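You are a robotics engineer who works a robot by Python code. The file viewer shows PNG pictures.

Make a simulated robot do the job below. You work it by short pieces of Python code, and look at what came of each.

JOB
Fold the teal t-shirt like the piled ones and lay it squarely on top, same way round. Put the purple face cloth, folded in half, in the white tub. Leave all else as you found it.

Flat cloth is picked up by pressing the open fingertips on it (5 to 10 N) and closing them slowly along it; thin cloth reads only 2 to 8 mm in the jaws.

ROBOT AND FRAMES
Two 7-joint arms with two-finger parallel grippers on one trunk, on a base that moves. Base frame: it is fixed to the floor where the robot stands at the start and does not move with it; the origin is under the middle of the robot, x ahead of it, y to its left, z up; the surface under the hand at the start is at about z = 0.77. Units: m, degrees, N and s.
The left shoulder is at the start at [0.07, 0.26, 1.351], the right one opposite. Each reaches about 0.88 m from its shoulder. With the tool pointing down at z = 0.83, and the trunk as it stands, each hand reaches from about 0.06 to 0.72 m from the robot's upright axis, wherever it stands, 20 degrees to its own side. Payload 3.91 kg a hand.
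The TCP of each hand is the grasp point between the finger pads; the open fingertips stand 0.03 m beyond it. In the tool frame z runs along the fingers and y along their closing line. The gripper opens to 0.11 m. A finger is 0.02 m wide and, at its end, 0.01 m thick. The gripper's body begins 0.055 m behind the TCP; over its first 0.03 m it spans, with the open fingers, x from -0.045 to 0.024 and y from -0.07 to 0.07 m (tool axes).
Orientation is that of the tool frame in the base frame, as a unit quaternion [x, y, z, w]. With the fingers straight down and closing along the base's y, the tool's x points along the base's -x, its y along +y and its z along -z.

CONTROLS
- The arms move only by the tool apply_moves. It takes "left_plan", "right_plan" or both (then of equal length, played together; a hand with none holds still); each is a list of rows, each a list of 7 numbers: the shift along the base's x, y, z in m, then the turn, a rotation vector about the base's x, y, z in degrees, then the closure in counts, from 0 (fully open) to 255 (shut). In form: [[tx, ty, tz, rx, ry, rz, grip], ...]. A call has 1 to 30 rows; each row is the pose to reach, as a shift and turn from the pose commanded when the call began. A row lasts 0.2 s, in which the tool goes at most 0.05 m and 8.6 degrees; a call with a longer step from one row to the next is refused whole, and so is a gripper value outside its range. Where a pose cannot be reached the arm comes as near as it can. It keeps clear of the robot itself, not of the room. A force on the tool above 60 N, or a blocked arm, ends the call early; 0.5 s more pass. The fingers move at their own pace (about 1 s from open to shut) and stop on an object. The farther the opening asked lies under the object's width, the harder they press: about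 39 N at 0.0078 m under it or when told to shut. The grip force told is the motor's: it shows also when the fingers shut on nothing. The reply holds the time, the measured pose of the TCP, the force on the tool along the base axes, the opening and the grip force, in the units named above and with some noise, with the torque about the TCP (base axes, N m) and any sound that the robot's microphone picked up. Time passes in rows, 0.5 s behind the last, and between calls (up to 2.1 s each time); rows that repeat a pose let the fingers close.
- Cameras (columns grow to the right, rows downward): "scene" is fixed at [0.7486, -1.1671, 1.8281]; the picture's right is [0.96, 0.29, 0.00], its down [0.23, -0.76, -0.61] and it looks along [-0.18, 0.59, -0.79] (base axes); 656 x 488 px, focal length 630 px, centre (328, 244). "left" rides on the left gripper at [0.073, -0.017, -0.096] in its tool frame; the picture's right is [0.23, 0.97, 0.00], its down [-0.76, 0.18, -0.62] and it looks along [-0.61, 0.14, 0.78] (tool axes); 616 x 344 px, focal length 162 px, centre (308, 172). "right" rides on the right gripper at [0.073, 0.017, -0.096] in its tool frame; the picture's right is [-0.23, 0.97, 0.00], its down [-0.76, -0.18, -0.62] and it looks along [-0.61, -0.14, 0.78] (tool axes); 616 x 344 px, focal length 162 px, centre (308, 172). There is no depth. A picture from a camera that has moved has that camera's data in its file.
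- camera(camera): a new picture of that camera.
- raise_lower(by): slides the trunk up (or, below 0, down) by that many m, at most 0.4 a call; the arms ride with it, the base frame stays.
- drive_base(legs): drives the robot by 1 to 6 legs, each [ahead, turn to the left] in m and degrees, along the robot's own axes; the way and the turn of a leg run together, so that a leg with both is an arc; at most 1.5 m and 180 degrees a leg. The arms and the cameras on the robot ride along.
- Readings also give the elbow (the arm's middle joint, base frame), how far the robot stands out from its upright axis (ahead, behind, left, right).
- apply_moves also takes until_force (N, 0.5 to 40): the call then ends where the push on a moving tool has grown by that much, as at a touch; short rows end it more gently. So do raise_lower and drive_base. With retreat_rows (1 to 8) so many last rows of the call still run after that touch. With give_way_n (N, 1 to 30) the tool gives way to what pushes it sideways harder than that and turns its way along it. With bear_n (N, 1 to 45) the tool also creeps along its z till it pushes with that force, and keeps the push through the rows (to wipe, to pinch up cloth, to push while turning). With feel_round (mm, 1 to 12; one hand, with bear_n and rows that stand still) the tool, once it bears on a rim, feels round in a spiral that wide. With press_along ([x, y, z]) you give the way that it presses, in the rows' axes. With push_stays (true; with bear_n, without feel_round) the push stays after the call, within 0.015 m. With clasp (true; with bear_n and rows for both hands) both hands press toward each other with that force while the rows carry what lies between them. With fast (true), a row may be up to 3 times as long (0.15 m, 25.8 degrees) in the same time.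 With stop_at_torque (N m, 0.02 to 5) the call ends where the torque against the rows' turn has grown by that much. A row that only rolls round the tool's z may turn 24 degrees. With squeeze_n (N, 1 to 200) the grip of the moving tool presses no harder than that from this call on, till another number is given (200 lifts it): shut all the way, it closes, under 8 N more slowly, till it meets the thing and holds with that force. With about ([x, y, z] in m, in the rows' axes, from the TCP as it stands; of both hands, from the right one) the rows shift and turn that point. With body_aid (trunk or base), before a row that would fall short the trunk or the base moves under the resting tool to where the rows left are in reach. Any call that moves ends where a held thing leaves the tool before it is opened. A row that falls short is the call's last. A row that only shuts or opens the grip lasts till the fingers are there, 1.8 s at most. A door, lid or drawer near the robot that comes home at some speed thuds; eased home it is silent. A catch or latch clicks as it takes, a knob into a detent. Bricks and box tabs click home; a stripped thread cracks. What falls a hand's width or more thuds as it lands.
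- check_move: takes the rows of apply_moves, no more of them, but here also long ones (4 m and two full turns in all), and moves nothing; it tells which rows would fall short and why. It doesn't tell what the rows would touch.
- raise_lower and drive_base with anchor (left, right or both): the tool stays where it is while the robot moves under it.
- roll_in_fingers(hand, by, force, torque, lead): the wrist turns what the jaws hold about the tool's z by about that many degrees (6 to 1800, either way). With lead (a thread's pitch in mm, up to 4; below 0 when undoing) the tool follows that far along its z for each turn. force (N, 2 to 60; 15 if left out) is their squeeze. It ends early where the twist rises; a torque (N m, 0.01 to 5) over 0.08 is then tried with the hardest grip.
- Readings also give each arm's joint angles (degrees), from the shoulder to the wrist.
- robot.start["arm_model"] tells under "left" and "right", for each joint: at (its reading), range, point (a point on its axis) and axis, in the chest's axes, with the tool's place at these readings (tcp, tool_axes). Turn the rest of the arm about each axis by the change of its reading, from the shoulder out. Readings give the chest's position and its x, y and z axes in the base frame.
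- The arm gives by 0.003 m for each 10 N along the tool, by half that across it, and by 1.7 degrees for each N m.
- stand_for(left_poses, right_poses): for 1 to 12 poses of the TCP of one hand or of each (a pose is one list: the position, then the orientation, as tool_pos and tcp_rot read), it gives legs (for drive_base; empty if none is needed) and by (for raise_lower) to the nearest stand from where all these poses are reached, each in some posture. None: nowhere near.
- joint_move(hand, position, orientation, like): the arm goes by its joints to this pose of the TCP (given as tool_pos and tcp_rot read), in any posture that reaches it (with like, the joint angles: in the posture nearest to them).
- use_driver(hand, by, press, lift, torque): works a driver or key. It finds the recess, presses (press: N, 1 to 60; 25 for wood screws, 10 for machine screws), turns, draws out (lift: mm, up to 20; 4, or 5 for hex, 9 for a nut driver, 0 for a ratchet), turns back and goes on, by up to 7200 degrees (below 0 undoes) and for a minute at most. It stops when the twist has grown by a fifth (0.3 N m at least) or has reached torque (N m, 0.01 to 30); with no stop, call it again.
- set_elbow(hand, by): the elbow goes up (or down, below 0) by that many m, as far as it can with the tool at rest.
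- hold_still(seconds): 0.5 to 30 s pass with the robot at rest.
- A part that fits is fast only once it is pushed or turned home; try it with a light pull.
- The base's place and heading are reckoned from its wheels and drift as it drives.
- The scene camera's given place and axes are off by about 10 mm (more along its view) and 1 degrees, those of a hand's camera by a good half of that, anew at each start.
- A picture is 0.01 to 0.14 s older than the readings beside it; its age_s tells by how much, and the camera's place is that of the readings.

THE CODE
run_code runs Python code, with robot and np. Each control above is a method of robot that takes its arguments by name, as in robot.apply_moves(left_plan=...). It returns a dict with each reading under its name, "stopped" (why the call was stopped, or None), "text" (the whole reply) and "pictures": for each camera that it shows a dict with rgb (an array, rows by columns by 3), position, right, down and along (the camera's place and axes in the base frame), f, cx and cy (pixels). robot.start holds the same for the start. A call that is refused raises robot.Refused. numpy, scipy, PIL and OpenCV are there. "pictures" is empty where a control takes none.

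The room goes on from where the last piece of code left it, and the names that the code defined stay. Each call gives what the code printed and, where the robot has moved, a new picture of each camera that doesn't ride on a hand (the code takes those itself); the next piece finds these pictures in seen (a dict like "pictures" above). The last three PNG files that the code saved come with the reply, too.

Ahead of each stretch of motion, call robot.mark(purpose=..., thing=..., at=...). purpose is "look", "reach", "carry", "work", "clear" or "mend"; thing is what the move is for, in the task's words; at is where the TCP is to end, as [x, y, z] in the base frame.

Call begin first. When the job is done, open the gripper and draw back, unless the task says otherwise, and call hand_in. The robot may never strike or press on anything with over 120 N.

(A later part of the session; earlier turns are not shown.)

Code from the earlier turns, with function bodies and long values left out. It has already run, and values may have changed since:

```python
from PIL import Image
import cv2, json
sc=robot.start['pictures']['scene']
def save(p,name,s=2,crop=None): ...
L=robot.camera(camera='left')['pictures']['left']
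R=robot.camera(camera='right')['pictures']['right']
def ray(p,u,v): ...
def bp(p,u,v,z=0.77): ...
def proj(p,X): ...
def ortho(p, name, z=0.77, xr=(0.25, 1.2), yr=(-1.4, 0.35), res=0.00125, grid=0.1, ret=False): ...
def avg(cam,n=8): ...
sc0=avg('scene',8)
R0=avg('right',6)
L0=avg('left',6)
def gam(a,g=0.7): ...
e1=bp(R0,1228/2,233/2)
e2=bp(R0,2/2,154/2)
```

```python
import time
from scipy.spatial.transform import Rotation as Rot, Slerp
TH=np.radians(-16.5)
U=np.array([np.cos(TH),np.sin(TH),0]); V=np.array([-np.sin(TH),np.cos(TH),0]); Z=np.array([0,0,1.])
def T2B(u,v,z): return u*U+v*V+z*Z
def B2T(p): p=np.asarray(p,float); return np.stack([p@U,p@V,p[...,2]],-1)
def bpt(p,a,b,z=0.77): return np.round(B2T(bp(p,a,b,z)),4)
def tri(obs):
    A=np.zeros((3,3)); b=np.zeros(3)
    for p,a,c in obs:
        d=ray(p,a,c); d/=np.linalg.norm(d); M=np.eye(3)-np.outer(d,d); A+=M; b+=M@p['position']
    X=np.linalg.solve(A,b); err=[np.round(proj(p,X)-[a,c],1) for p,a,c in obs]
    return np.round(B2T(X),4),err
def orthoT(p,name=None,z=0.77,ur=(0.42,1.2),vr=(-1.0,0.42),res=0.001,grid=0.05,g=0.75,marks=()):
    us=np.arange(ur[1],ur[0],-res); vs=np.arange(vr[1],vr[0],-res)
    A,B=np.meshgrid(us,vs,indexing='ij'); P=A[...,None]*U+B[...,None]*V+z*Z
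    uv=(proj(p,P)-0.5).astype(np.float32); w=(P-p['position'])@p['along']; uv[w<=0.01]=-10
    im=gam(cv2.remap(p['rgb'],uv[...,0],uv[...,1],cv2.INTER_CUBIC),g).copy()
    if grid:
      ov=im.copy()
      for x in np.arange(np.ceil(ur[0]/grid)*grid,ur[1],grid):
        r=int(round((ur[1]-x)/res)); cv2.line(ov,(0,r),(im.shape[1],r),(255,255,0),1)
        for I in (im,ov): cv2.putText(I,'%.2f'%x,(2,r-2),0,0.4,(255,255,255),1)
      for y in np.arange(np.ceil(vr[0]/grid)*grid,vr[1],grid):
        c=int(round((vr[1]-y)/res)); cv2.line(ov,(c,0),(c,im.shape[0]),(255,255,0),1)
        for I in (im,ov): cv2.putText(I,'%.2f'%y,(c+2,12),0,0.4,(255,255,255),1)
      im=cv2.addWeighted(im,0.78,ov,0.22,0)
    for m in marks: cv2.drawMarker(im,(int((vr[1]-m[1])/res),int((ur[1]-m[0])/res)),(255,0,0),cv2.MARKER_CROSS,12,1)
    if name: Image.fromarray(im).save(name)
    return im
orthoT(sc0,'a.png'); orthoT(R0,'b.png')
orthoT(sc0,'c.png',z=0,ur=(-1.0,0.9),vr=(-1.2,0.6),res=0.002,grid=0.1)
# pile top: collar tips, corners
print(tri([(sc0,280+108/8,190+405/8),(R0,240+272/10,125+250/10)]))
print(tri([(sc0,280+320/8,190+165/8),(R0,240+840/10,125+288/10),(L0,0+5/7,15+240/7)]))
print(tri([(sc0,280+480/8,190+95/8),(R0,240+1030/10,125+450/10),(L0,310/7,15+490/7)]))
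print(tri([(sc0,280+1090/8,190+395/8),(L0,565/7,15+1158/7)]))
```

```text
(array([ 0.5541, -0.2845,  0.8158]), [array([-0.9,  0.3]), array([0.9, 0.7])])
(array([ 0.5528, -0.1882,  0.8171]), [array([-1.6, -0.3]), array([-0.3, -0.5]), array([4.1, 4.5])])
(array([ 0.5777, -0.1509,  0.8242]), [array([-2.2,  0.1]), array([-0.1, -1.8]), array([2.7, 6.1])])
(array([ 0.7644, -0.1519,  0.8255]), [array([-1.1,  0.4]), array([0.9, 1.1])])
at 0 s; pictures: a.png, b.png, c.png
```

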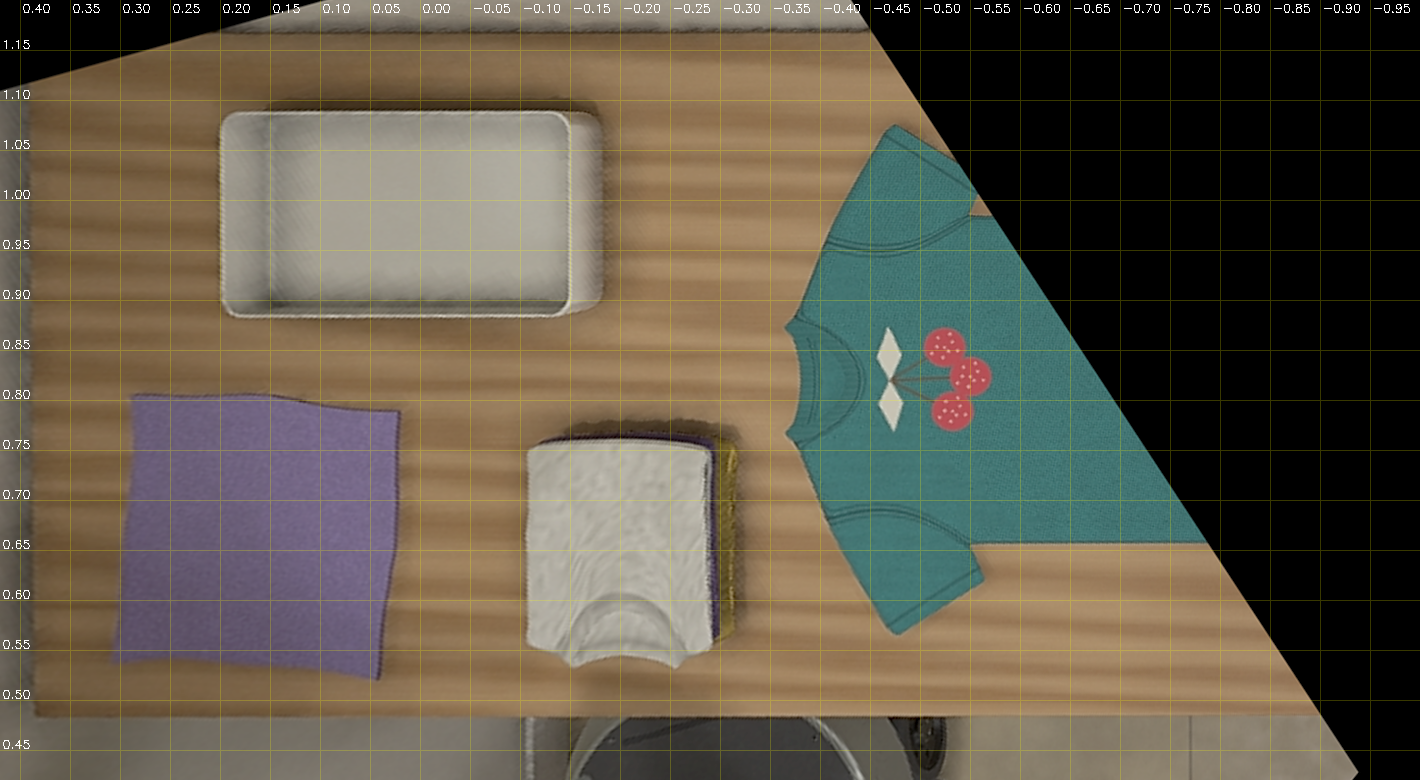

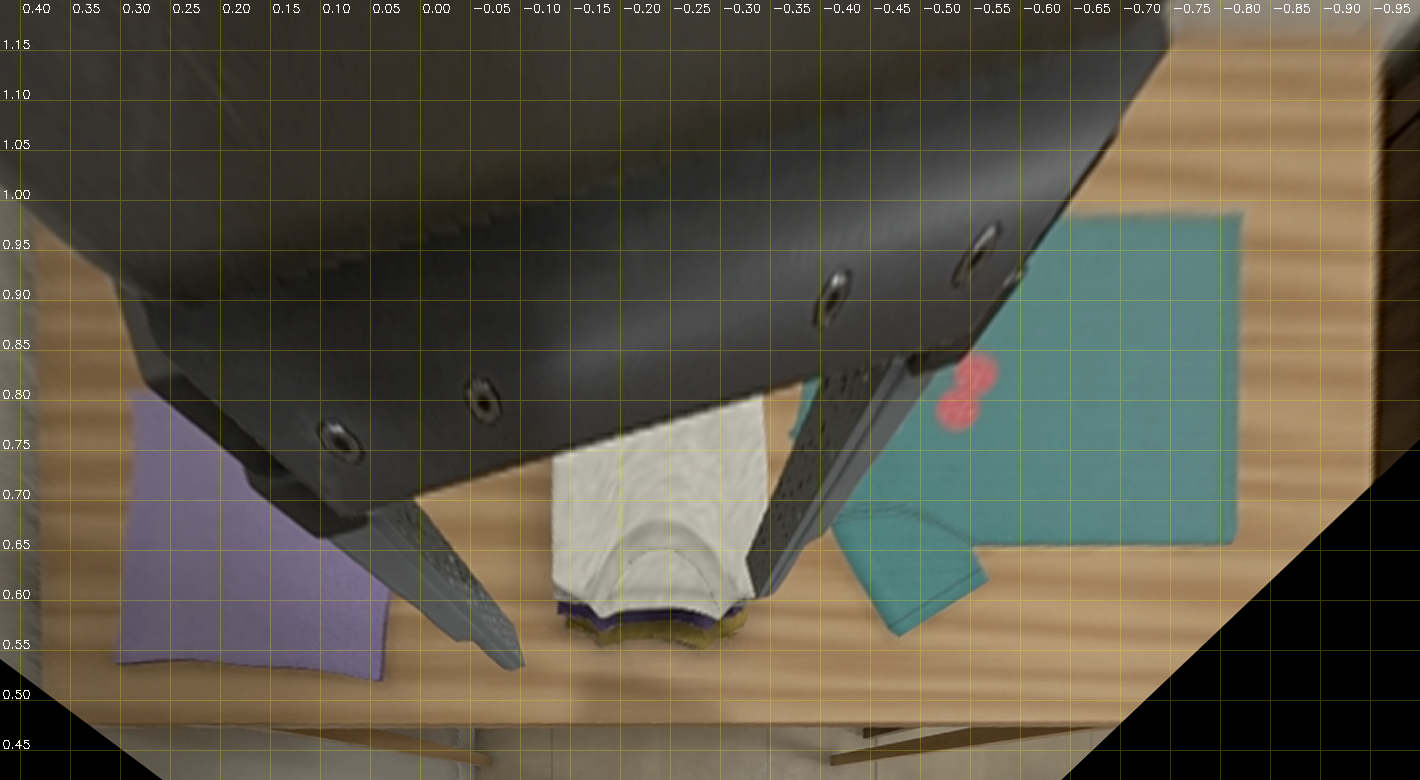

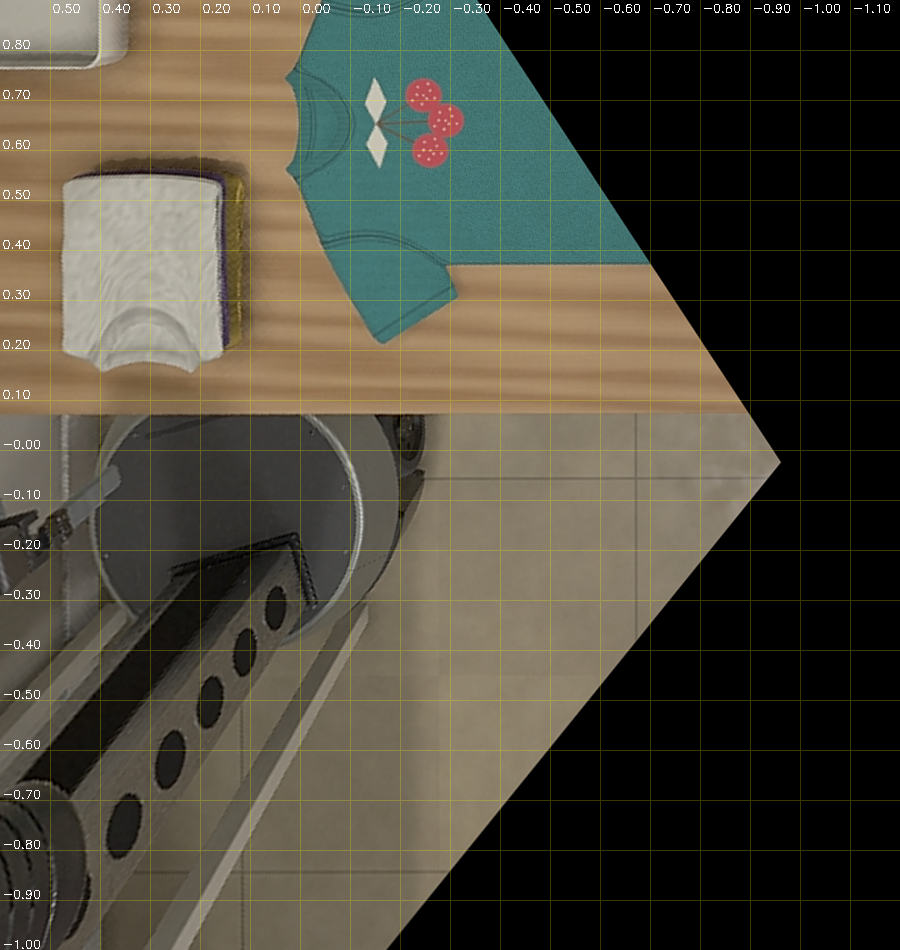

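```python
AM=robot.start['arm_model']
def fk(hand,q):
    m=AM[hand]; Rm=np.eye(3); t=np.zeros(3); pts=[]; axs=[]
    for i in range(7):
        a=np.array(m['axis'][i]); a/=np.linalg.norm(a); p=np.array(m['point'][i])
        pts.append(Rm@p+t); axs.append(Rm@a)
        Ri=Rot.from_rotvec(a*np.radians(q[i]-m['at'][i])).as_matrix()
        t=t+Rm@(p-Ri@p); Rm=Rm@Ri
    return Rm@np.array(m['tcp'])+t, Rm@np.array(m['tool_axes']).T, np.array(pts), np.array(axs)
def ik(hand,p,Rt,q0,it=120,ctr=0.02):
    rg=np.array(AM[hand]['range']); q=np.array(q0,float); mid=rg.mean(1); hw=(rg[:,1]-rg[:,0])/2
    for k in range(it):
        pp,RR,pts,axs=fk(hand,q)
        e=np.r_[p-pp,0.25*Rot.from_matrix(Rt@RR.T).as_rotvec()]
        J=np.r_[np.cross(axs,pp-pts).T,0.25*axs.T]
        Ji=J.T@np.linalg.inv(J@J.T+1e-4*np.eye(6))
        dq=Ji@e+(np.eye(7)-Ji@J)@(-ctr*5*((q-mid)/hw)**5)*(k<it-15)
        dq*=min(1,0.2/np.abs(dq).max()) if np.abs(dq).max()>0 else 1
        q=np.clip(q+np.degrees(dq),rg[:,0]+1,rg[:,1]-1)
    return q,np.linalg.norm(e),pts[3]
RD=Rot.from_quat([0,1,0,0])
def ori(yaw,tu=0,tv=0):
    # yaw in table frame (0: closing along v, camera toward -u); then the hand's top leans toward +u by tu, toward +v by tv
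    return Rot.from_rotvec(V*np.radians(tu)-U*np.radians(tv))*Rot.from_euler('z',yaw-16.5,degrees=True)*RD
def test(hand,stand,P,Rt,q0,cz=1.35):
    su,sv,sh=stand; Rb=Rot.from_euler('z',sh-16.5,degrees=True)
    p=Rb.inv().apply(T2B(*P)-T2B(su,sv,cz)); q,e,el=ik(hand,p,(Rb.inv()*Rt).as_matrix(),q0)
    return np.round(q),round(e,4),np.round(B2T(Rb.apply(el)+T2B(su,sv,cz)),2)
ql=[80,50,-105,110,-60,0,-60]; qr=[80,50,-105,110,-60,0,60]
for h in('left','right'):
    print(h,[np.round(np.linalg.norm(np.diff(np.array(AM[h]['point']+[AM[h]['tcp']]),axis=0),axis=1),3)])
orthoT(R0,'c.png',z=0,ur=(-0.6,1.3),vr=(-2.2,0.6),res=0.002,grid=0.2)
st=(0.27,-0.56,-45)
for yaw in (90,-90):
  print(yaw,test('left',st,(0.96,-0.79,0.8),ori(yaw),[100,20,-130,100,-40,0,-60 if yaw==90 else 100]))
  print(yaw,test('right',st,(0.68,-0.79,0.8),ori(yaw),qr))
for yaw in (0,180):
  print(yaw,test('left',st,(0.96,-0.79,0.8),ori(yaw),[100,20,-130,100,-40,0,-130 if yaw==0 else 40]))
  print(yaw,test('right',st,(0.68,-0.79,0.8),ori(yaw),qr))
```

```text
left [array([0.072, 0.114, 0.267, 0.234, 0.077, 0.055, 0.135])]
right [array([0.072, 0.113, 0.267, 0.234, 0.077, 0.055, 0.135])]
90 (array([  65.,    5., -146.,   13.,  -24.,   49.,  -77.]), np.float64(0.0869), array([ 0.75, -0.65,  1.17]))
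90 (array([ 42., -22., -52.,  31., -54., -64., -32.]), np.float64(0.0114), array([ 0.42, -0.85,  1.11]))
-90 (array([  65.,    5., -146.,   13.,  -24.,   49.,  103.]), np.float64(0.0868), array([ 0.75, -0.65,  1.17]))
-90 (array([ 30., -22., -40.,  46., -26., -81., 115.]), np.float64(0.0019), array([ 0.38, -0.82,  1.06]))
0 (array([  65.,    5., -146.,   13.,  -24.,   49., -167.]), np.float64(0.0866), array([ 0.75, -0.65,  1.17]))
0 (array([ 40., -22., -48.,  34., -50., -69.,  53.]), np.float64(0.0048), array([ 0.42, -0.84,  1.1 ]))
180 (array([  65.,    5., -146.,   13.,  -24.,   49.,   13.]), np.float64(0.0872), array([ 0.75, -0.65,  1.17]))
180 (array([  46.,  -22.,  -58.,   27.,  -57.,  -57., -115.]), np.float64(0.0249), array([ 0.43, -0.86,  1.12]))
at 0 s; pictures: c.png
```

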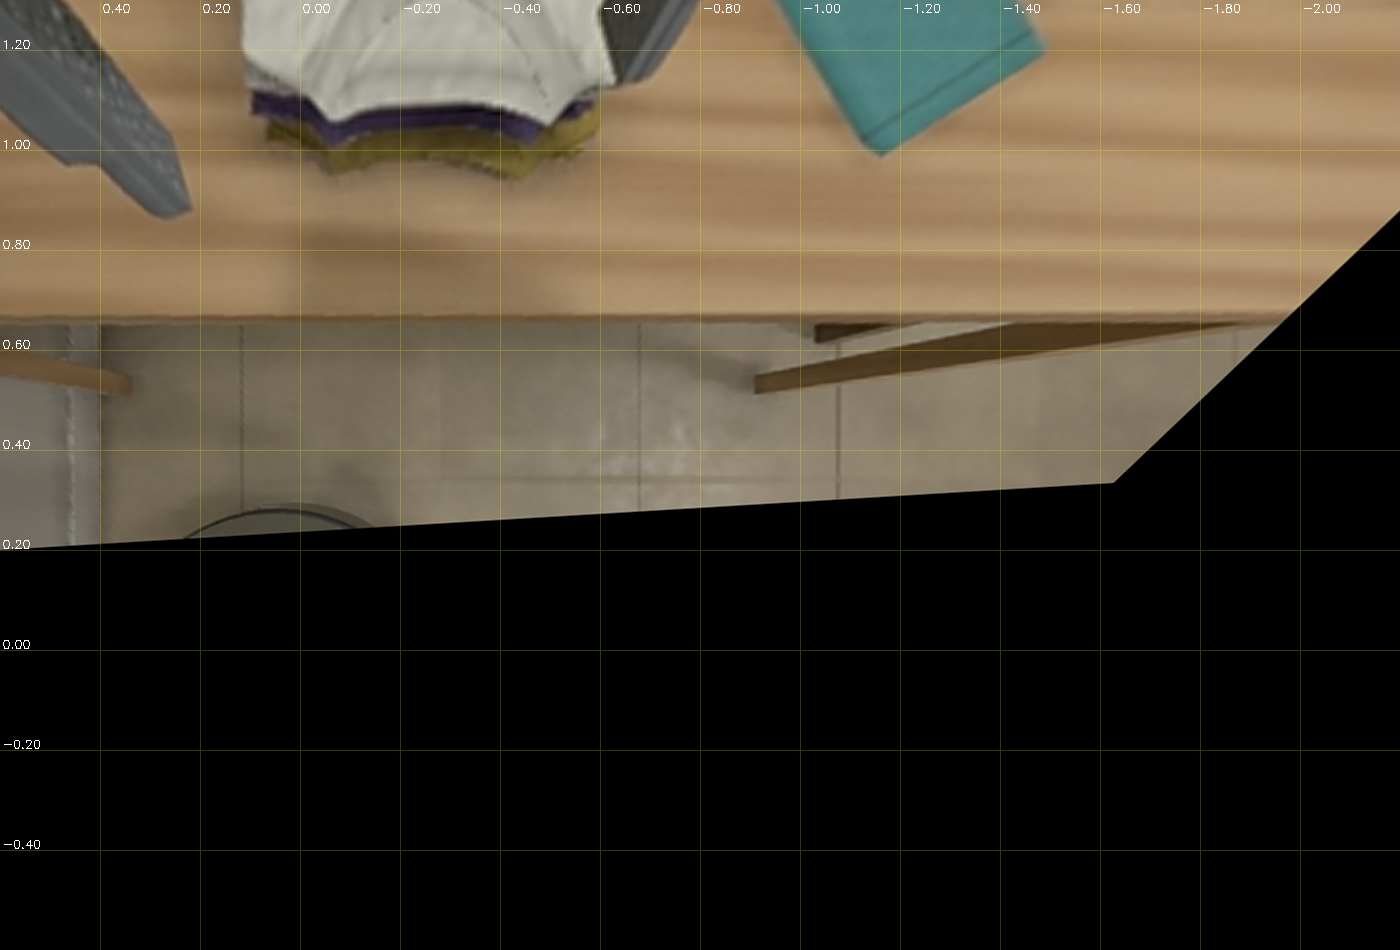

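```python
def best(hand,stand,P,Rt,cz):
    out=[]
    for q0 in ([80,50,-105,110,-60,-16,0],[60,20,-70,70,-50,-50,0],[100,30,-125,80,-40,10,0]):
        q,e,el=test(hand,stand,P,Rt,q0,cz); rg=np.array(AM[hand]['range'])
        mg=np.min(np.minimum(q-rg[:,0],rg[:,1]-q)); out.append((e>0.002,-mg,q,e,el))
    out.sort(key=lambda x:(x[0],x[1])); o=out[0]
    return '%s %s e=%.3f mg=%d q=%s el=%s'%(hand[0],P,o[3],-o[1],o[2].astype(int).tolist(),o[4].tolist())
for cz in (1.35,1.25):
  su,sv=0.30,-0.60
  print('cz',cz)
  for hd in (-35,-50):
    print(best('left',(su,sv,hd),(0.96,-0.79,0.8),ori(180),cz)); print(best('right',(su,sv,hd),(0.68,-0.79,0.8),ori(0),cz))
    print(best('left',(su,sv,hd),(0.90,-0.55,1.28),ori(200),cz)); print(best('right',(su,sv,hd),(0.64,-0.65,1.28),ori(20),cz))
  st=(su,sv,0)
  print(' lay')
  for P,tl in (((1.03,1.25),-50),((0.8,1.02),-40),((0.58,0.80),-30)):
    print(best('left',st,(P[0],-0.42,P[1]),ori(270,tl),cz)); print(best('right',st,(P[0],-0.70,P[1]),ori(90,tl),cz))
  print(' side')
  for h,P in (('left',(0.89,-0.33,0.8)),('left',(0.89,-0.62,0.8)),('right',(0.58,-0.42,0.8)),('right',(0.58,-0.53,0.8)),('right',(0.89,-0.79,0.8)),('right',(0.89,-0.5,0.8)),('left',(0.58,-0.70,0.8))):
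    print(best(h,st,P,ori(180),cz))
  print(' half')
  for u in (0.96,0.58):
    print(best('left',st,(u,-0.49,0.8),ori(270),cz)); print(best('right',st,(u,-0.63,0.8),ori(90),cz))
```

```text
cz 1.35
l (0.96, -0.79, 0.8) e=0.087 mg=1 q=[66, -4, -146, 14, -29, 46, 8] el=[0.75, -0.65, 1.17]
r (0.68, -0.79, 0.8) e=0.000 mg=10 q=[51, -11, -87, 55, -74, -36, 114] el=[0.5, -0.94, 1.12]
l (0.9, -0.55, 1.28) e=0.000 mg=3 q=[141, 47, -129, 110, -81, 31, 19] el=[0.81, -0.32, 1.55]
r (0.64, -0.65, 1.28) e=0.000 mg=2 q=[133, -21, -91, 95, -67, 38, 159] el=[0.51, -0.86, 1.58]
l (0.96, -0.79, 0.8) e=0.000 mg=24 q=[61, 30, -93, 45, -60, -5, -26] el=[0.86, -0.61, 1.18]
r (0.68, -0.79, 0.8) e=0.042 mg=1 q=[32, -22, -51, 41, -49, -75, 53] el=[0.4, -0.87, 1.07]
l (0.9, -0.55, 1.28) e=0.070 mg=1 q=[169, 64, -146, 122, -83, 31, 21] el=[0.84, -0.32, 1.52]
r (0.64, -0.65, 1.28) e=0.093 mg=1 q=[143, -22, -92, 86, -56, 45, 151] el=[0.41, -0.87, 1.62]
 lay
l (1.03, -0.42, 1.25) e=0.000 mg=20 q=[104, 25, -97, 87, -64, -31, 57] el=[0.72, -0.21, 1.43]
r (1.03, -0.7, 1.25) e=0.000 mg=18 q=[106, 13, -100, 81, -66, -30, 64] el=[0.73, -0.92, 1.45]
l (0.8, -0.42, 1.02) e=0.000 mg=11 q=[94, 18, -125, 126, -73, -54, 111] el=[0.74, -0.25, 1.36]
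r (0.8, -0.7, 1.02) e=0.000 mg=14 q=[19, 9, -34, 122, -27, -101, -28] el=[0.52, -0.9, 1.0]
l (0.58, -0.42, 0.8) e=0.000 mg=24 q=[49, 23, -123, 117, -55, -86, 86] el=[0.63, -0.21, 1.1]
r (0.58, -0.7, 0.8) e=0.000 mg=24 q=[34, 21, -102, 112, -48, -91, 59] el=[0.57, -0.97, 1.04]
 side
l (0.89, -0.33, 0.8) e=0.000 mg=22 q=[63, 17, -94, 41, -62, -8, -68] el=[0.7, -0.26, 1.18]
l (0.89, -0.62, 0.8) e=0.182 mg=1 q=[66, -22, -146, 14, -17, 52, 10] el=[0.67, -0.5, 1.18]
r (0.58, -0.42, 0.8) e=0.041 mg=1 q=[28, -22, -67, 51, -73, -72, -40] el=[0.54, -0.69, 1.06]
r (0.58, -0.53, 0.8) e=0.000 mg=10 q=[54, -13, -110, 81, -74, -33, 6] el=[0.65, -0.75, 1.13]
r (0.89, -0.79, 0.8) e=0.000 mg=21 q=[63, 8, -94, 37, -63, -10, -63] el=[0.71, -0.88, 1.17]
r (0.89, -0.5, 0.8) e=0.221 mg=1 q=[64, -22, -146, 6, -4, 56, 28] el=[0.69, -0.71, 1.2]
l (0.58, -0.7, 0.8) e=0.000 mg=6 q=[51, -17, -107, 74, -75, -34, 2] el=[0.64, -0.48, 1.12]
 half
l (0.96, -0.49, 0.8) e=0.217 mg=1 q=[69, -11, -146, 15, -5, 53, 98] el=[0.69, -0.44, 1.18]
r (0.96, -0.63, 0.8) e=0.242 mg=1 q=[69, -16, -146, 14, -3, 54, 106] el=[0.68, -0.72, 1.18]
l (0.58, -0.49, 0.8) e=0.000 mg=15 q=[56, 14, -114, 108, -69, -41, 93] el=[0.67, -0.28, 1.13]
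r (0.58, -0.63, 0.8) e=0.000 mg=13 q=[56, 1, -114, 99, -71, -37, 99] el=[0.68, -0.84, 1.13]
cz 1.25
l (0.96, -0.79, 0.8) e=0.000 mg=16 q=[76, 7, -106, 32, -68, 7, -27] el=[0.82, -0.62, 1.15]
r (0.68, -0.79, 0.8) e=0.000 mg=10 q=[73, -11, -105, 77, -74, -14, 143] el=[0.55, -0.97, 1.13]
l (0.9, -0.55, 1.28) e=0.000 mg=1 q=[154, 37, -139, 99, -83, 45, 8] el=[0.76, -0.34, 1.52]
r (0.64, -0.65, 1.28) e=0.000 mg=4 q=[147, -19, -91, 85, -68, 54, 150] el=[0.45, -0.83, 1.54]
l (0.96, -0.79, 0.8) e=0.000 mg=18 q=[75, 38, -102, 67, -66, -3, -10] el=[0.9, -0.59, 1.16]
r (0.68, -0.79, 0.8) e=0.062 mg=1 q=[65, -22, -97, 54, -80, -20, 121] el=[0.47, -0.95, 1.11]
l (0.9, -0.55, 1.28) e=0.094 mg=1 q=[169, 52, -146, 111, -83, 44, 10] el=[0.81, -0.36, 1.49]
r (0.64, -0.65, 1.28) e=0.071 mg=1 q=[157, -22, -95, 76, -52, 64, 146] el=[0.36, -0.82, 1.56]
 lay
l (1.03, -0.42, 1.25) e=0.000 mg=17 q=[117, 22, -102, 82, -67, -18, 59] el=[0.69, -0.23, 1.41]
r (1.03, -0.7, 1.25) e=0.000 mg=16 q=[118, 11, -103, 76, -68, -17, 64] el=[0.71, -0.9, 1.42]
l (0.8, -0.42, 1.02) e=0.000 mg=9 q=[113, 16, -126, 135, -71, -40, 117] el=[0.72, -0.26, 1.38]
r (0.8, -0.7, 1.02) e=0.000 mg=12 q=[114, 1, -125, 128, -72, -34, 127] el=[0.72, -0.84, 1.39]
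l (0.58, -0.42, 0.8) e=0.000 mg=7 q=[47, 37, -118, 137, -5, -97, 27] el=[0.59, -0.13, 1.02]
r (0.58, -0.7, 0.8) e=0.000 mg=10 q=[7, 23, -63, 131, -43, -105, 17] el=[0.43, -0.98, 0.9]
 side
l (0.89, -0.33, 0.8) e=0.000 mg=17 q=[77, 25, -105, 65, -67, -3, -49] el=[0.71, -0.21, 1.16]
l (0.89, -0.62, 0.8) e=0.000 mg=2 q=[76, -21, -125, 27, -64, 19, -34] el=[0.7, -0.5, 1.15]
r (0.58, -0.42, 0.8) e=0.084 mg=1 q=[62, -22, -103, 72, -83, -24, 14] el=[0.67, -0.69, 1.08]
r (0.58, -0.53, 0.8) e=0.000 mg=5 q=[74, -18, -116, 100, -72, -19, 29] el=[0.7, -0.71, 1.14]
r (0.89, -0.79, 0.8) e=0.000 mg=17 q=[77, 16, -106, 63, -67, -3, -42] el=[0.73, -0.93, 1.16]
r (0.89, -0.5, 0.8) e=0.123 mg=1 q=[76, -22, -146, 19, -30, 52, 6] el=[0.7, -0.7, 1.14]
l (0.58, -0.7, 0.8) e=0.000 mg=1 q=[73, -22, -114, 94, -73, -17, 27] el=[0.69, -0.51, 1.14]
 half
l (0.96, -0.49, 0.8) e=0.000 mg=17 q=[56, -6, -14, 26, -48, -78, -30] el=[0.7, -0.38, 1.07]
r (0.96, -0.63, 0.8) e=0.000 mg=7 q=[57, -16, -14, 21, -16, -79, -53] el=[0.69, -0.75, 1.08]
l (0.58, -0.49, 0.8) e=0.000 mg=14 q=[76, 6, -122, 126, -70, -31, 119] el=[0.73, -0.33, 1.14]
r (0.58, -0.63, 0.8) e=0.000 mg=13 q=[76, -6, -120, 117, -71, -25, 122] el=[0.73, -0.8, 1.14]
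at 0 s; pictures: none, as the robot has not moved
```

```python
def reach(hand,x,y,z,Rt,cz,seeds=([80,50,-105,110,-60,-16,0],[60,0,-90,60,-60,-30,0],[45,-5,-30,50,-30,-80,0])):
    rg=np.array(AM[hand]['range']); b=-1
    for q0 in seeds:
        q,e,el=ik(hand,np.array([x,y,z-cz]),Rt,q0,it=60)
        if e<0.002: b=max(b,np.min(np.minimum(q-rg[:,0],rg[:,1]-q)[:6]))
    return b
Rt=(Rot.from_euler('z',180,degrees=True)*RD).as_matrix()
t0=time.time()
for cz in (1.35,1.22):
    print('cz',cz,' y:',' '.join('%5.2f'%y for y in np.arange(0.3,-0.21,-0.05)))
    for x in np.arange(0.75,0.19,-0.05):
        print('x %.2f      '%x,' '.join('%5d'%reach('left',x,y,0.8,Rt,cz) for y in np.arange(0.3,-0.21,-0.05)))
print(time.time()-t0)
```

```text
cz 1.35  y:  0.30  0.25  0.20  0.15  0.10  0.05  0.00 -0.05 -0.10 -0.15 -0.20
x 0.75          -1    -1    -1    -1    -1    -1    -1    -1    -1    -1    -1
x 0.70          -1    -1    -1    -1    -1    -1    -1    -1    -1    -1    -1
x 0.65          12    13    12     8    -1    -1    -1    -1    -1    -1    -1
x 0.60          25    24    23    23    18    12     2    -1    -1    -1    -1
x 0.55          24    23    22    21    21    18    11     4    -1    -1    -1
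x 0.50          24    23    22    21    20    19    16     8     1    -1    -1
x 0.45          24    23    21    20    19    18    17    11     4    -1    -1
x 0.40          24    22    20    19    18    17    16    13     6    -1    -1
x 0.35          24    21    19    18    17    16    14    13     7     1    -1
x 0.30          25    21    18    16    15    14    14    12     8     2    -1
x 0.25          26    20    16    16    15    14    14    14    10     4    -1
x 0.20          21    19    17    19    16    15    14    14    13     6    -1
cz 1.22  y:  0.30  0.25  0.20  0.15  0.10  0.05  0.00 -0.05 -0.10 -0.15 -0.20
x 0.75          -1    -1    -1    -1    -1    -1    -1    -1    -1    -1    -1
x 0.70          15    15    15    14     9    -1    -1    -1    -1    -1    -1
x 0.65          16    15    15    15    16    12     6    -1    -1    -1    -1
x 0.60          16    16    16    16    15    14     9     3    -1    -1    -1
x 0.55          17    17    17    16    16    15    14     7    -1    -1    -1
x 0.50          17    17    17    17    16    16    15    11     2    -1    -1
x 0.45          16    16    16    16    17    16    16    13     5    -1    -1
x 0.40          15    15    16    16    16    16    16    12     5    -1    -1
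x 0.35          14    14    15    15    16    16    15    10     4    -1    -1
x 0.30           8     8     9    12    15    15    13     7     1    -1    -1
x 0.25           1    -1     2     5    10    13     8     3    -1    -1    -1
x 0.20          -1    -1    -1    -1     4     6     1    -1    -1    -1    -1
8.61535358428955
at 0 s; pictures: none, as the robot has not moved
```

```python
from scipy.optimize import least_squares
ST={'r':robot.start}
def upd(r,show=True):
    ST['r']=r
    if show:
        s='t=%.1f stop=%s'%(r['time'],r['stopped'])
        for h in('left','right'):
            s+='\n %s T=%s F=%s gap=%.4f gf=%.1f q=%s'%(h[0],np.round(B2T(r[h+'_tool_pos']),4).tolist(),np.round(B2T(r[h+'_contact_force']),1).tolist(),r[h+'_finger_gap'],r[h+'_grasp_force'],np.round(r[h+'_joint angles']).astype(int).tolist())
        print(s)
        known=('time','left_','right_','trunk','robot x','stands','chest')
        for l in r['text'].split('\n'):
            if l and not l.startswith(known): print('  >',l)
    return r
def base_T(r=None):
    x,y,h=(r or ST['r'])['robot x, y, heading']; p=B2T([x,y,0]); return np.array([p[0],p[1],h+16.5])
def simlegs(s,legs):
    u,v,h=s
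    for d,a in legs:
        for i in range(50):
            hm=np.radians(h+a/100); u+=d/50*np.cos(hm); v+=d/50*np.sin(hm); h+=a/50
    return np.array([u,v,h])
s0=base_T(); goal=np.array([0.27,-0.60,0])
f=lambda x:(simlegs(s0,[[0.08,x[0]],[x[1],0],[0.08,x[2]]])-goal)*[1,1,0.01]
x=least_squares(f,[-85,0.5,70]).x; legs=[[0.08,round(x[0],1)],[round(x[1],3),0],[0.08,round(x[2],1)]]; print(s0,legs)
robot.mark(purpose='reach',thing='teal t-shirt',at=T2B(0.728,-0.42,0.80).tolist())
r=upd(robot.drive_base(legs=legs)); print(base_T(), r['chest position'])
```

```text
[-4.90749046e-03  1.77947673e-03  1.64000000e+01] [[0.08, np.float64(-90.2)], [np.float64(0.544), 0], [0.08, np.float64(73.8)]]
t=10.2 stop=None
 l T=[0.7538, -0.5209, 0.9658] F=[0.1, 0.0, -0.1] gap=0.1100 gf=0.0 q=[102, -7, -138, 100, -40, 5, -166]
 r T=[0.7196, -0.908, 0.9612] F=[-0.1, 0.3, -0.1] gap=0.1100 gf=0.1 q=[80, 54, -105, 120, -73, -16, 154]
[ 0.30244913 -0.58551132  3.5       ] [0.1229, -0.648, 1.3504]
at 10 s; pictures: scene
```

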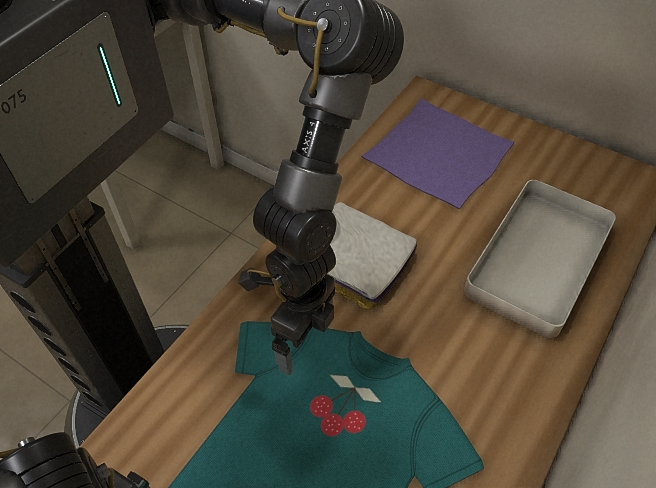

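```python
L1=avg('left',3); R1=avg('right',3)
orthoT(L1,'a.png',vr=(-1.0,0.0),ur=(0.42,1.15)); orthoT(R1,'b.png',vr=(-1.3,-0.3),ur=(0.42,1.15))
Image.fromarray(np.vstack([L1['rgb'],R1['rgb']])).resize((1232,1376),Image.LANCZOS).save('c.png')
```

```text
at 10 s; pictures: a.png, b.png, c.png
```

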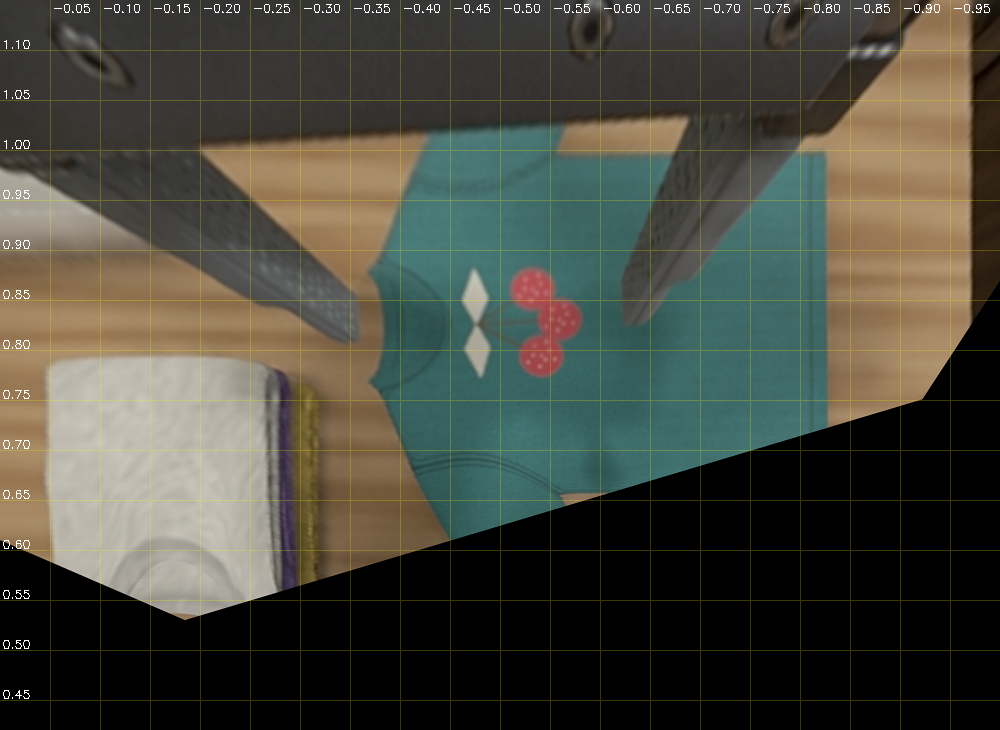

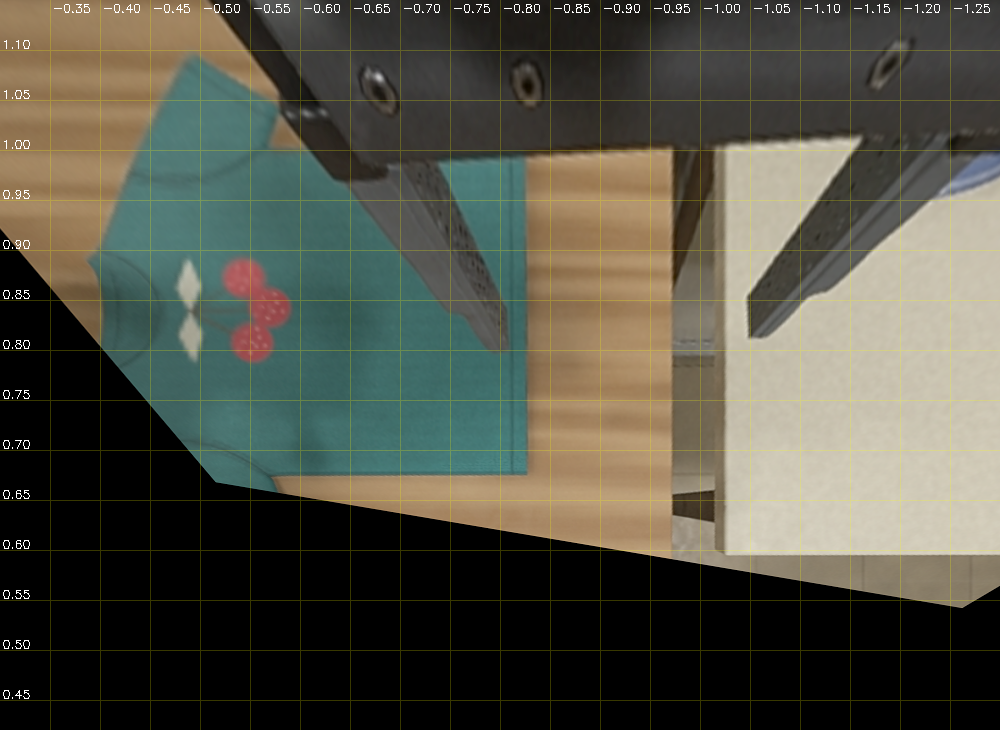

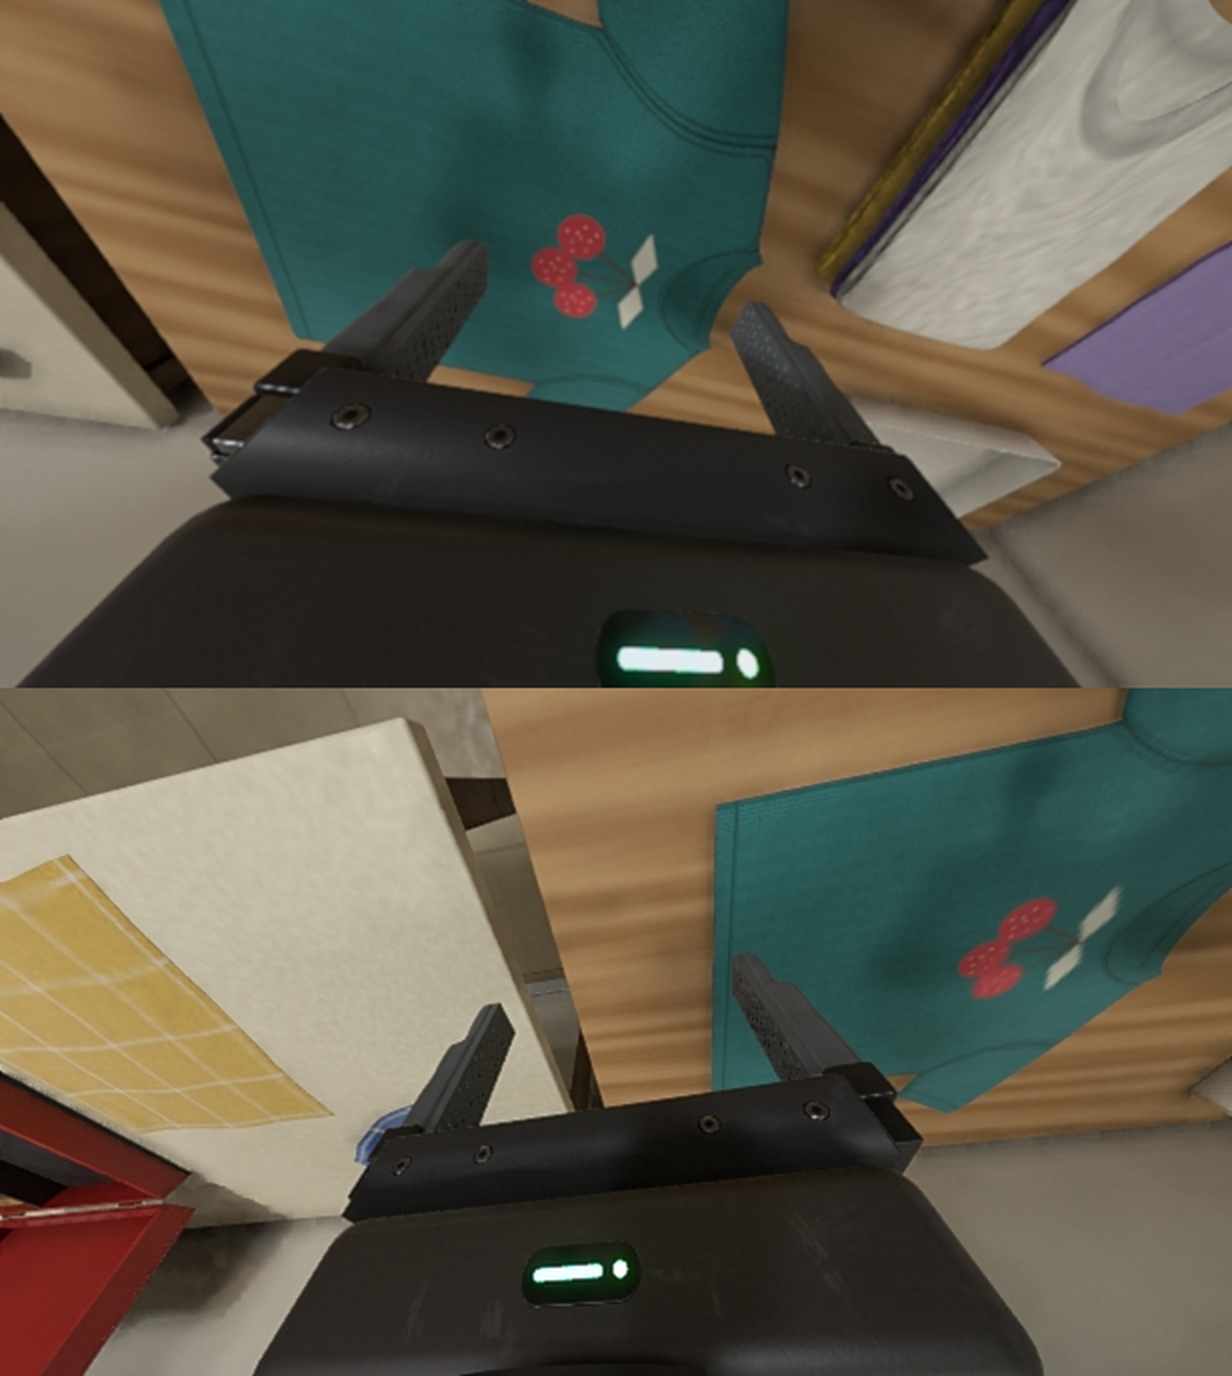

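```python
GR={'left':0.,'right':0.}
def cnt(gap): return float(np.clip(255*(1-gap/0.11),0,255))
def cur(h): r=ST['r']; return np.array(r[h+'_tool_pos']),Rot.from_quat(r[h+'_tcp_rot'])
def rows_of(h,poses):
    # poses: list of (table pos, Rot, grip)
    p0,R0_=cur(h); out=[]
    for P,Rr,g in poses:
        out.append([float(x) for x in np.r_[T2B(*P)-p0,np.degrees((Rr*R0_.inv()).as_rotvec()),g]])
    return out
def steps(rows):
    a=np.vstack([np.zeros(7),rows]); d=np.linalg.norm(np.diff(a[:,:3],axis=0),axis=1)
    Rs=Rot.from_rotvec(np.radians(a[:,3:6])); an=np.degrees((Rs[1:]*Rs[:-1].inv()).magnitude())
    return round(d.max(),4),round(an.max(),2)
def mk(Lp=None,Rp=None):
    kw={}
    if Lp is not None: kw['left_plan']=rows_of('left',Lp)
    if Rp is not None: kw['right_plan']=rows_of('right',Rp)
    return kw
def chk(Lp=None,Rp=None):
    kw=mk(Lp,Rp); print({k:(len(v),steps(v)) for k,v in kw.items()}); r=robot.check_move(**kw); print(r['text']); return r
def go(Lp=None,Rp=None,show=True,**k):
    r=robot.apply_moves(**mk(Lp,Rp),**k)
    if Lp is not None: GR['left']=Lp[-1][2]
    if Rp is not None: GR['right']=Rp[-1][2]
    return upd(r,show)
def ease(n,a=0.25):
    # trapezoid speed profile, n samples ending at 1
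    t=np.linspace(0,1,2001); vv=np.minimum(1,np.minimum(t,1-t)/a+0.15); s=np.cumsum(vv); s=(s-s[0])/(s[-1]-s[0])
    return np.interp(np.arange(1,n+1)/n,t,s)
def lerp(a,b,s): return np.asarray(a,float)*(1-s)+np.asarray(b,float)*s
pl=B2T(cur('left')[0]); pr=B2T(cur('right')[0])
n=36; S=ease(n,0.1)
Lp=[(lerp(pl,(0.738,-0.425,0.88),[s,s,s**2]*np.ones(3)),ori(3.5+266.5*s),cnt(0.045)*s) for s in S]
Rp=[(lerp(pr,(0.738,-0.805,0.88),[s,s,s**2]*np.ones(3)),ori(3.5+86.5*s),cnt(0.045)*s) for s in S]
chk(Lp[:18],Rp[:18])
chk(Lp[::2]+[Lp[-1]],Rp[::2]+[Rp[-1]])
```

```text
{'left_plan': (18, (np.float64(0.0038), np.float64(7.98))), 'right_plan': (18, (np.float64(0.0039), np.float64(2.59)))}
every row is in reach
{'left_plan': (19, (np.float64(0.0111), np.float64(15.96))), 'right_plan': (19, (np.float64(0.0109), np.float64(5.18)))}
left hand would fall short: row 13, 14, 15, 16, 17, 18, 19 (row 13: joint 3, 7 at its end (1 is at the shoulder); short by 0.006 m and 168.0 degrees; another posture of the arm reaches the last pose; with body_aid the robot looks for a place from which the rows are in reach)
at 10 s; pictures: scene
```

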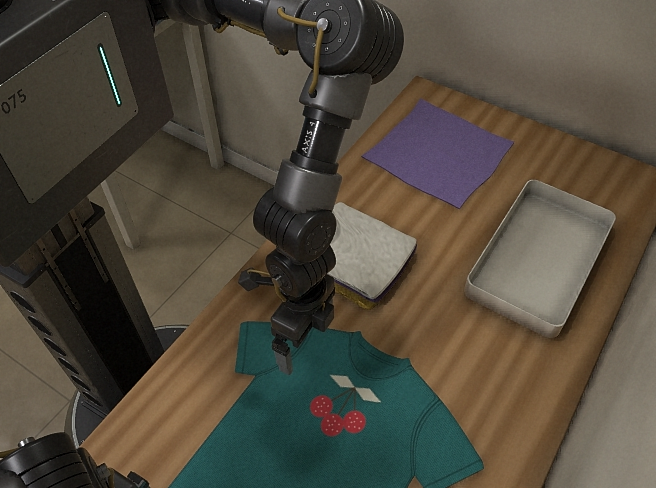

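```python
robot.mark(purpose='reach',thing='teal t-shirt',at=T2B(0.738,-0.425,0.80).tolist())
go(Lp[:18],Rp[:18])
L2=avg('left',2); R2=avg('right',2); r2=ST['r']
c=chk(Lp[18:],Rp[18:])
if 'every row' in c['text']:
    go(Lp[18:],Rp[18:])
    L3=avg('left',3); R3=avg('right',3); sc3=avg('scene',4); r3=ST['r']
    Image.fromarray(np.vstack([L2['rgb'],R2['rgb']])).resize((1232,1376),Image.LANCZOS).save('a.png')
    Image.fromarray(np.vstack([L3['rgb'],R3['rgb']])).resize((1232,1376),Image.LANCZOS).save('b.png')
```

```text
t=14.2 stop=None
 l T=[0.7461, -0.4722, 0.9442] F=[0.0, 0.0, 0.0] gap=0.0770 gf=0.2 q=[85, 10, -115, 100, -66, -9, -47]
 r T=[0.7287, -0.8556, 0.9411] F=[0.3, 0.2, -0.5] gap=0.0790 gf=0.1 q=[78, 45, -106, 116, -71, -18, 116]
  > left joints allow a turn about the tool's z of: [130.0, -220.0]
  > right joints allow a turn about the tool's z of: [50.0, -290.0]
{'left_plan': (18, (np.float64(0.0056), np.float64(8.04))), 'right_plan': (18, (np.float64(0.0055), np.float64(2.6)))}
every row is in reach
t=18.4 stop=None
 l T=[0.7385, -0.4254, 0.88] F=[0.5, -0.2, -0.1] gap=0.0440 gf=0.0 q=[71, 18, -105, 95, -70, -20, 73]
 r T=[0.7384, -0.8055, 0.8798] F=[-0.5, -0.3, -0.6] gap=0.0450 gf=0.2 q=[72, 35, -109, 106, -65, -22, 72]
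  > left joints allow a turn about the tool's z of: [260.0, -100.0]
  > right joints allow a turn about the tool's z of: [100.0, -250.0]
at 18 s; pictures: scene, a.png, b.png
```

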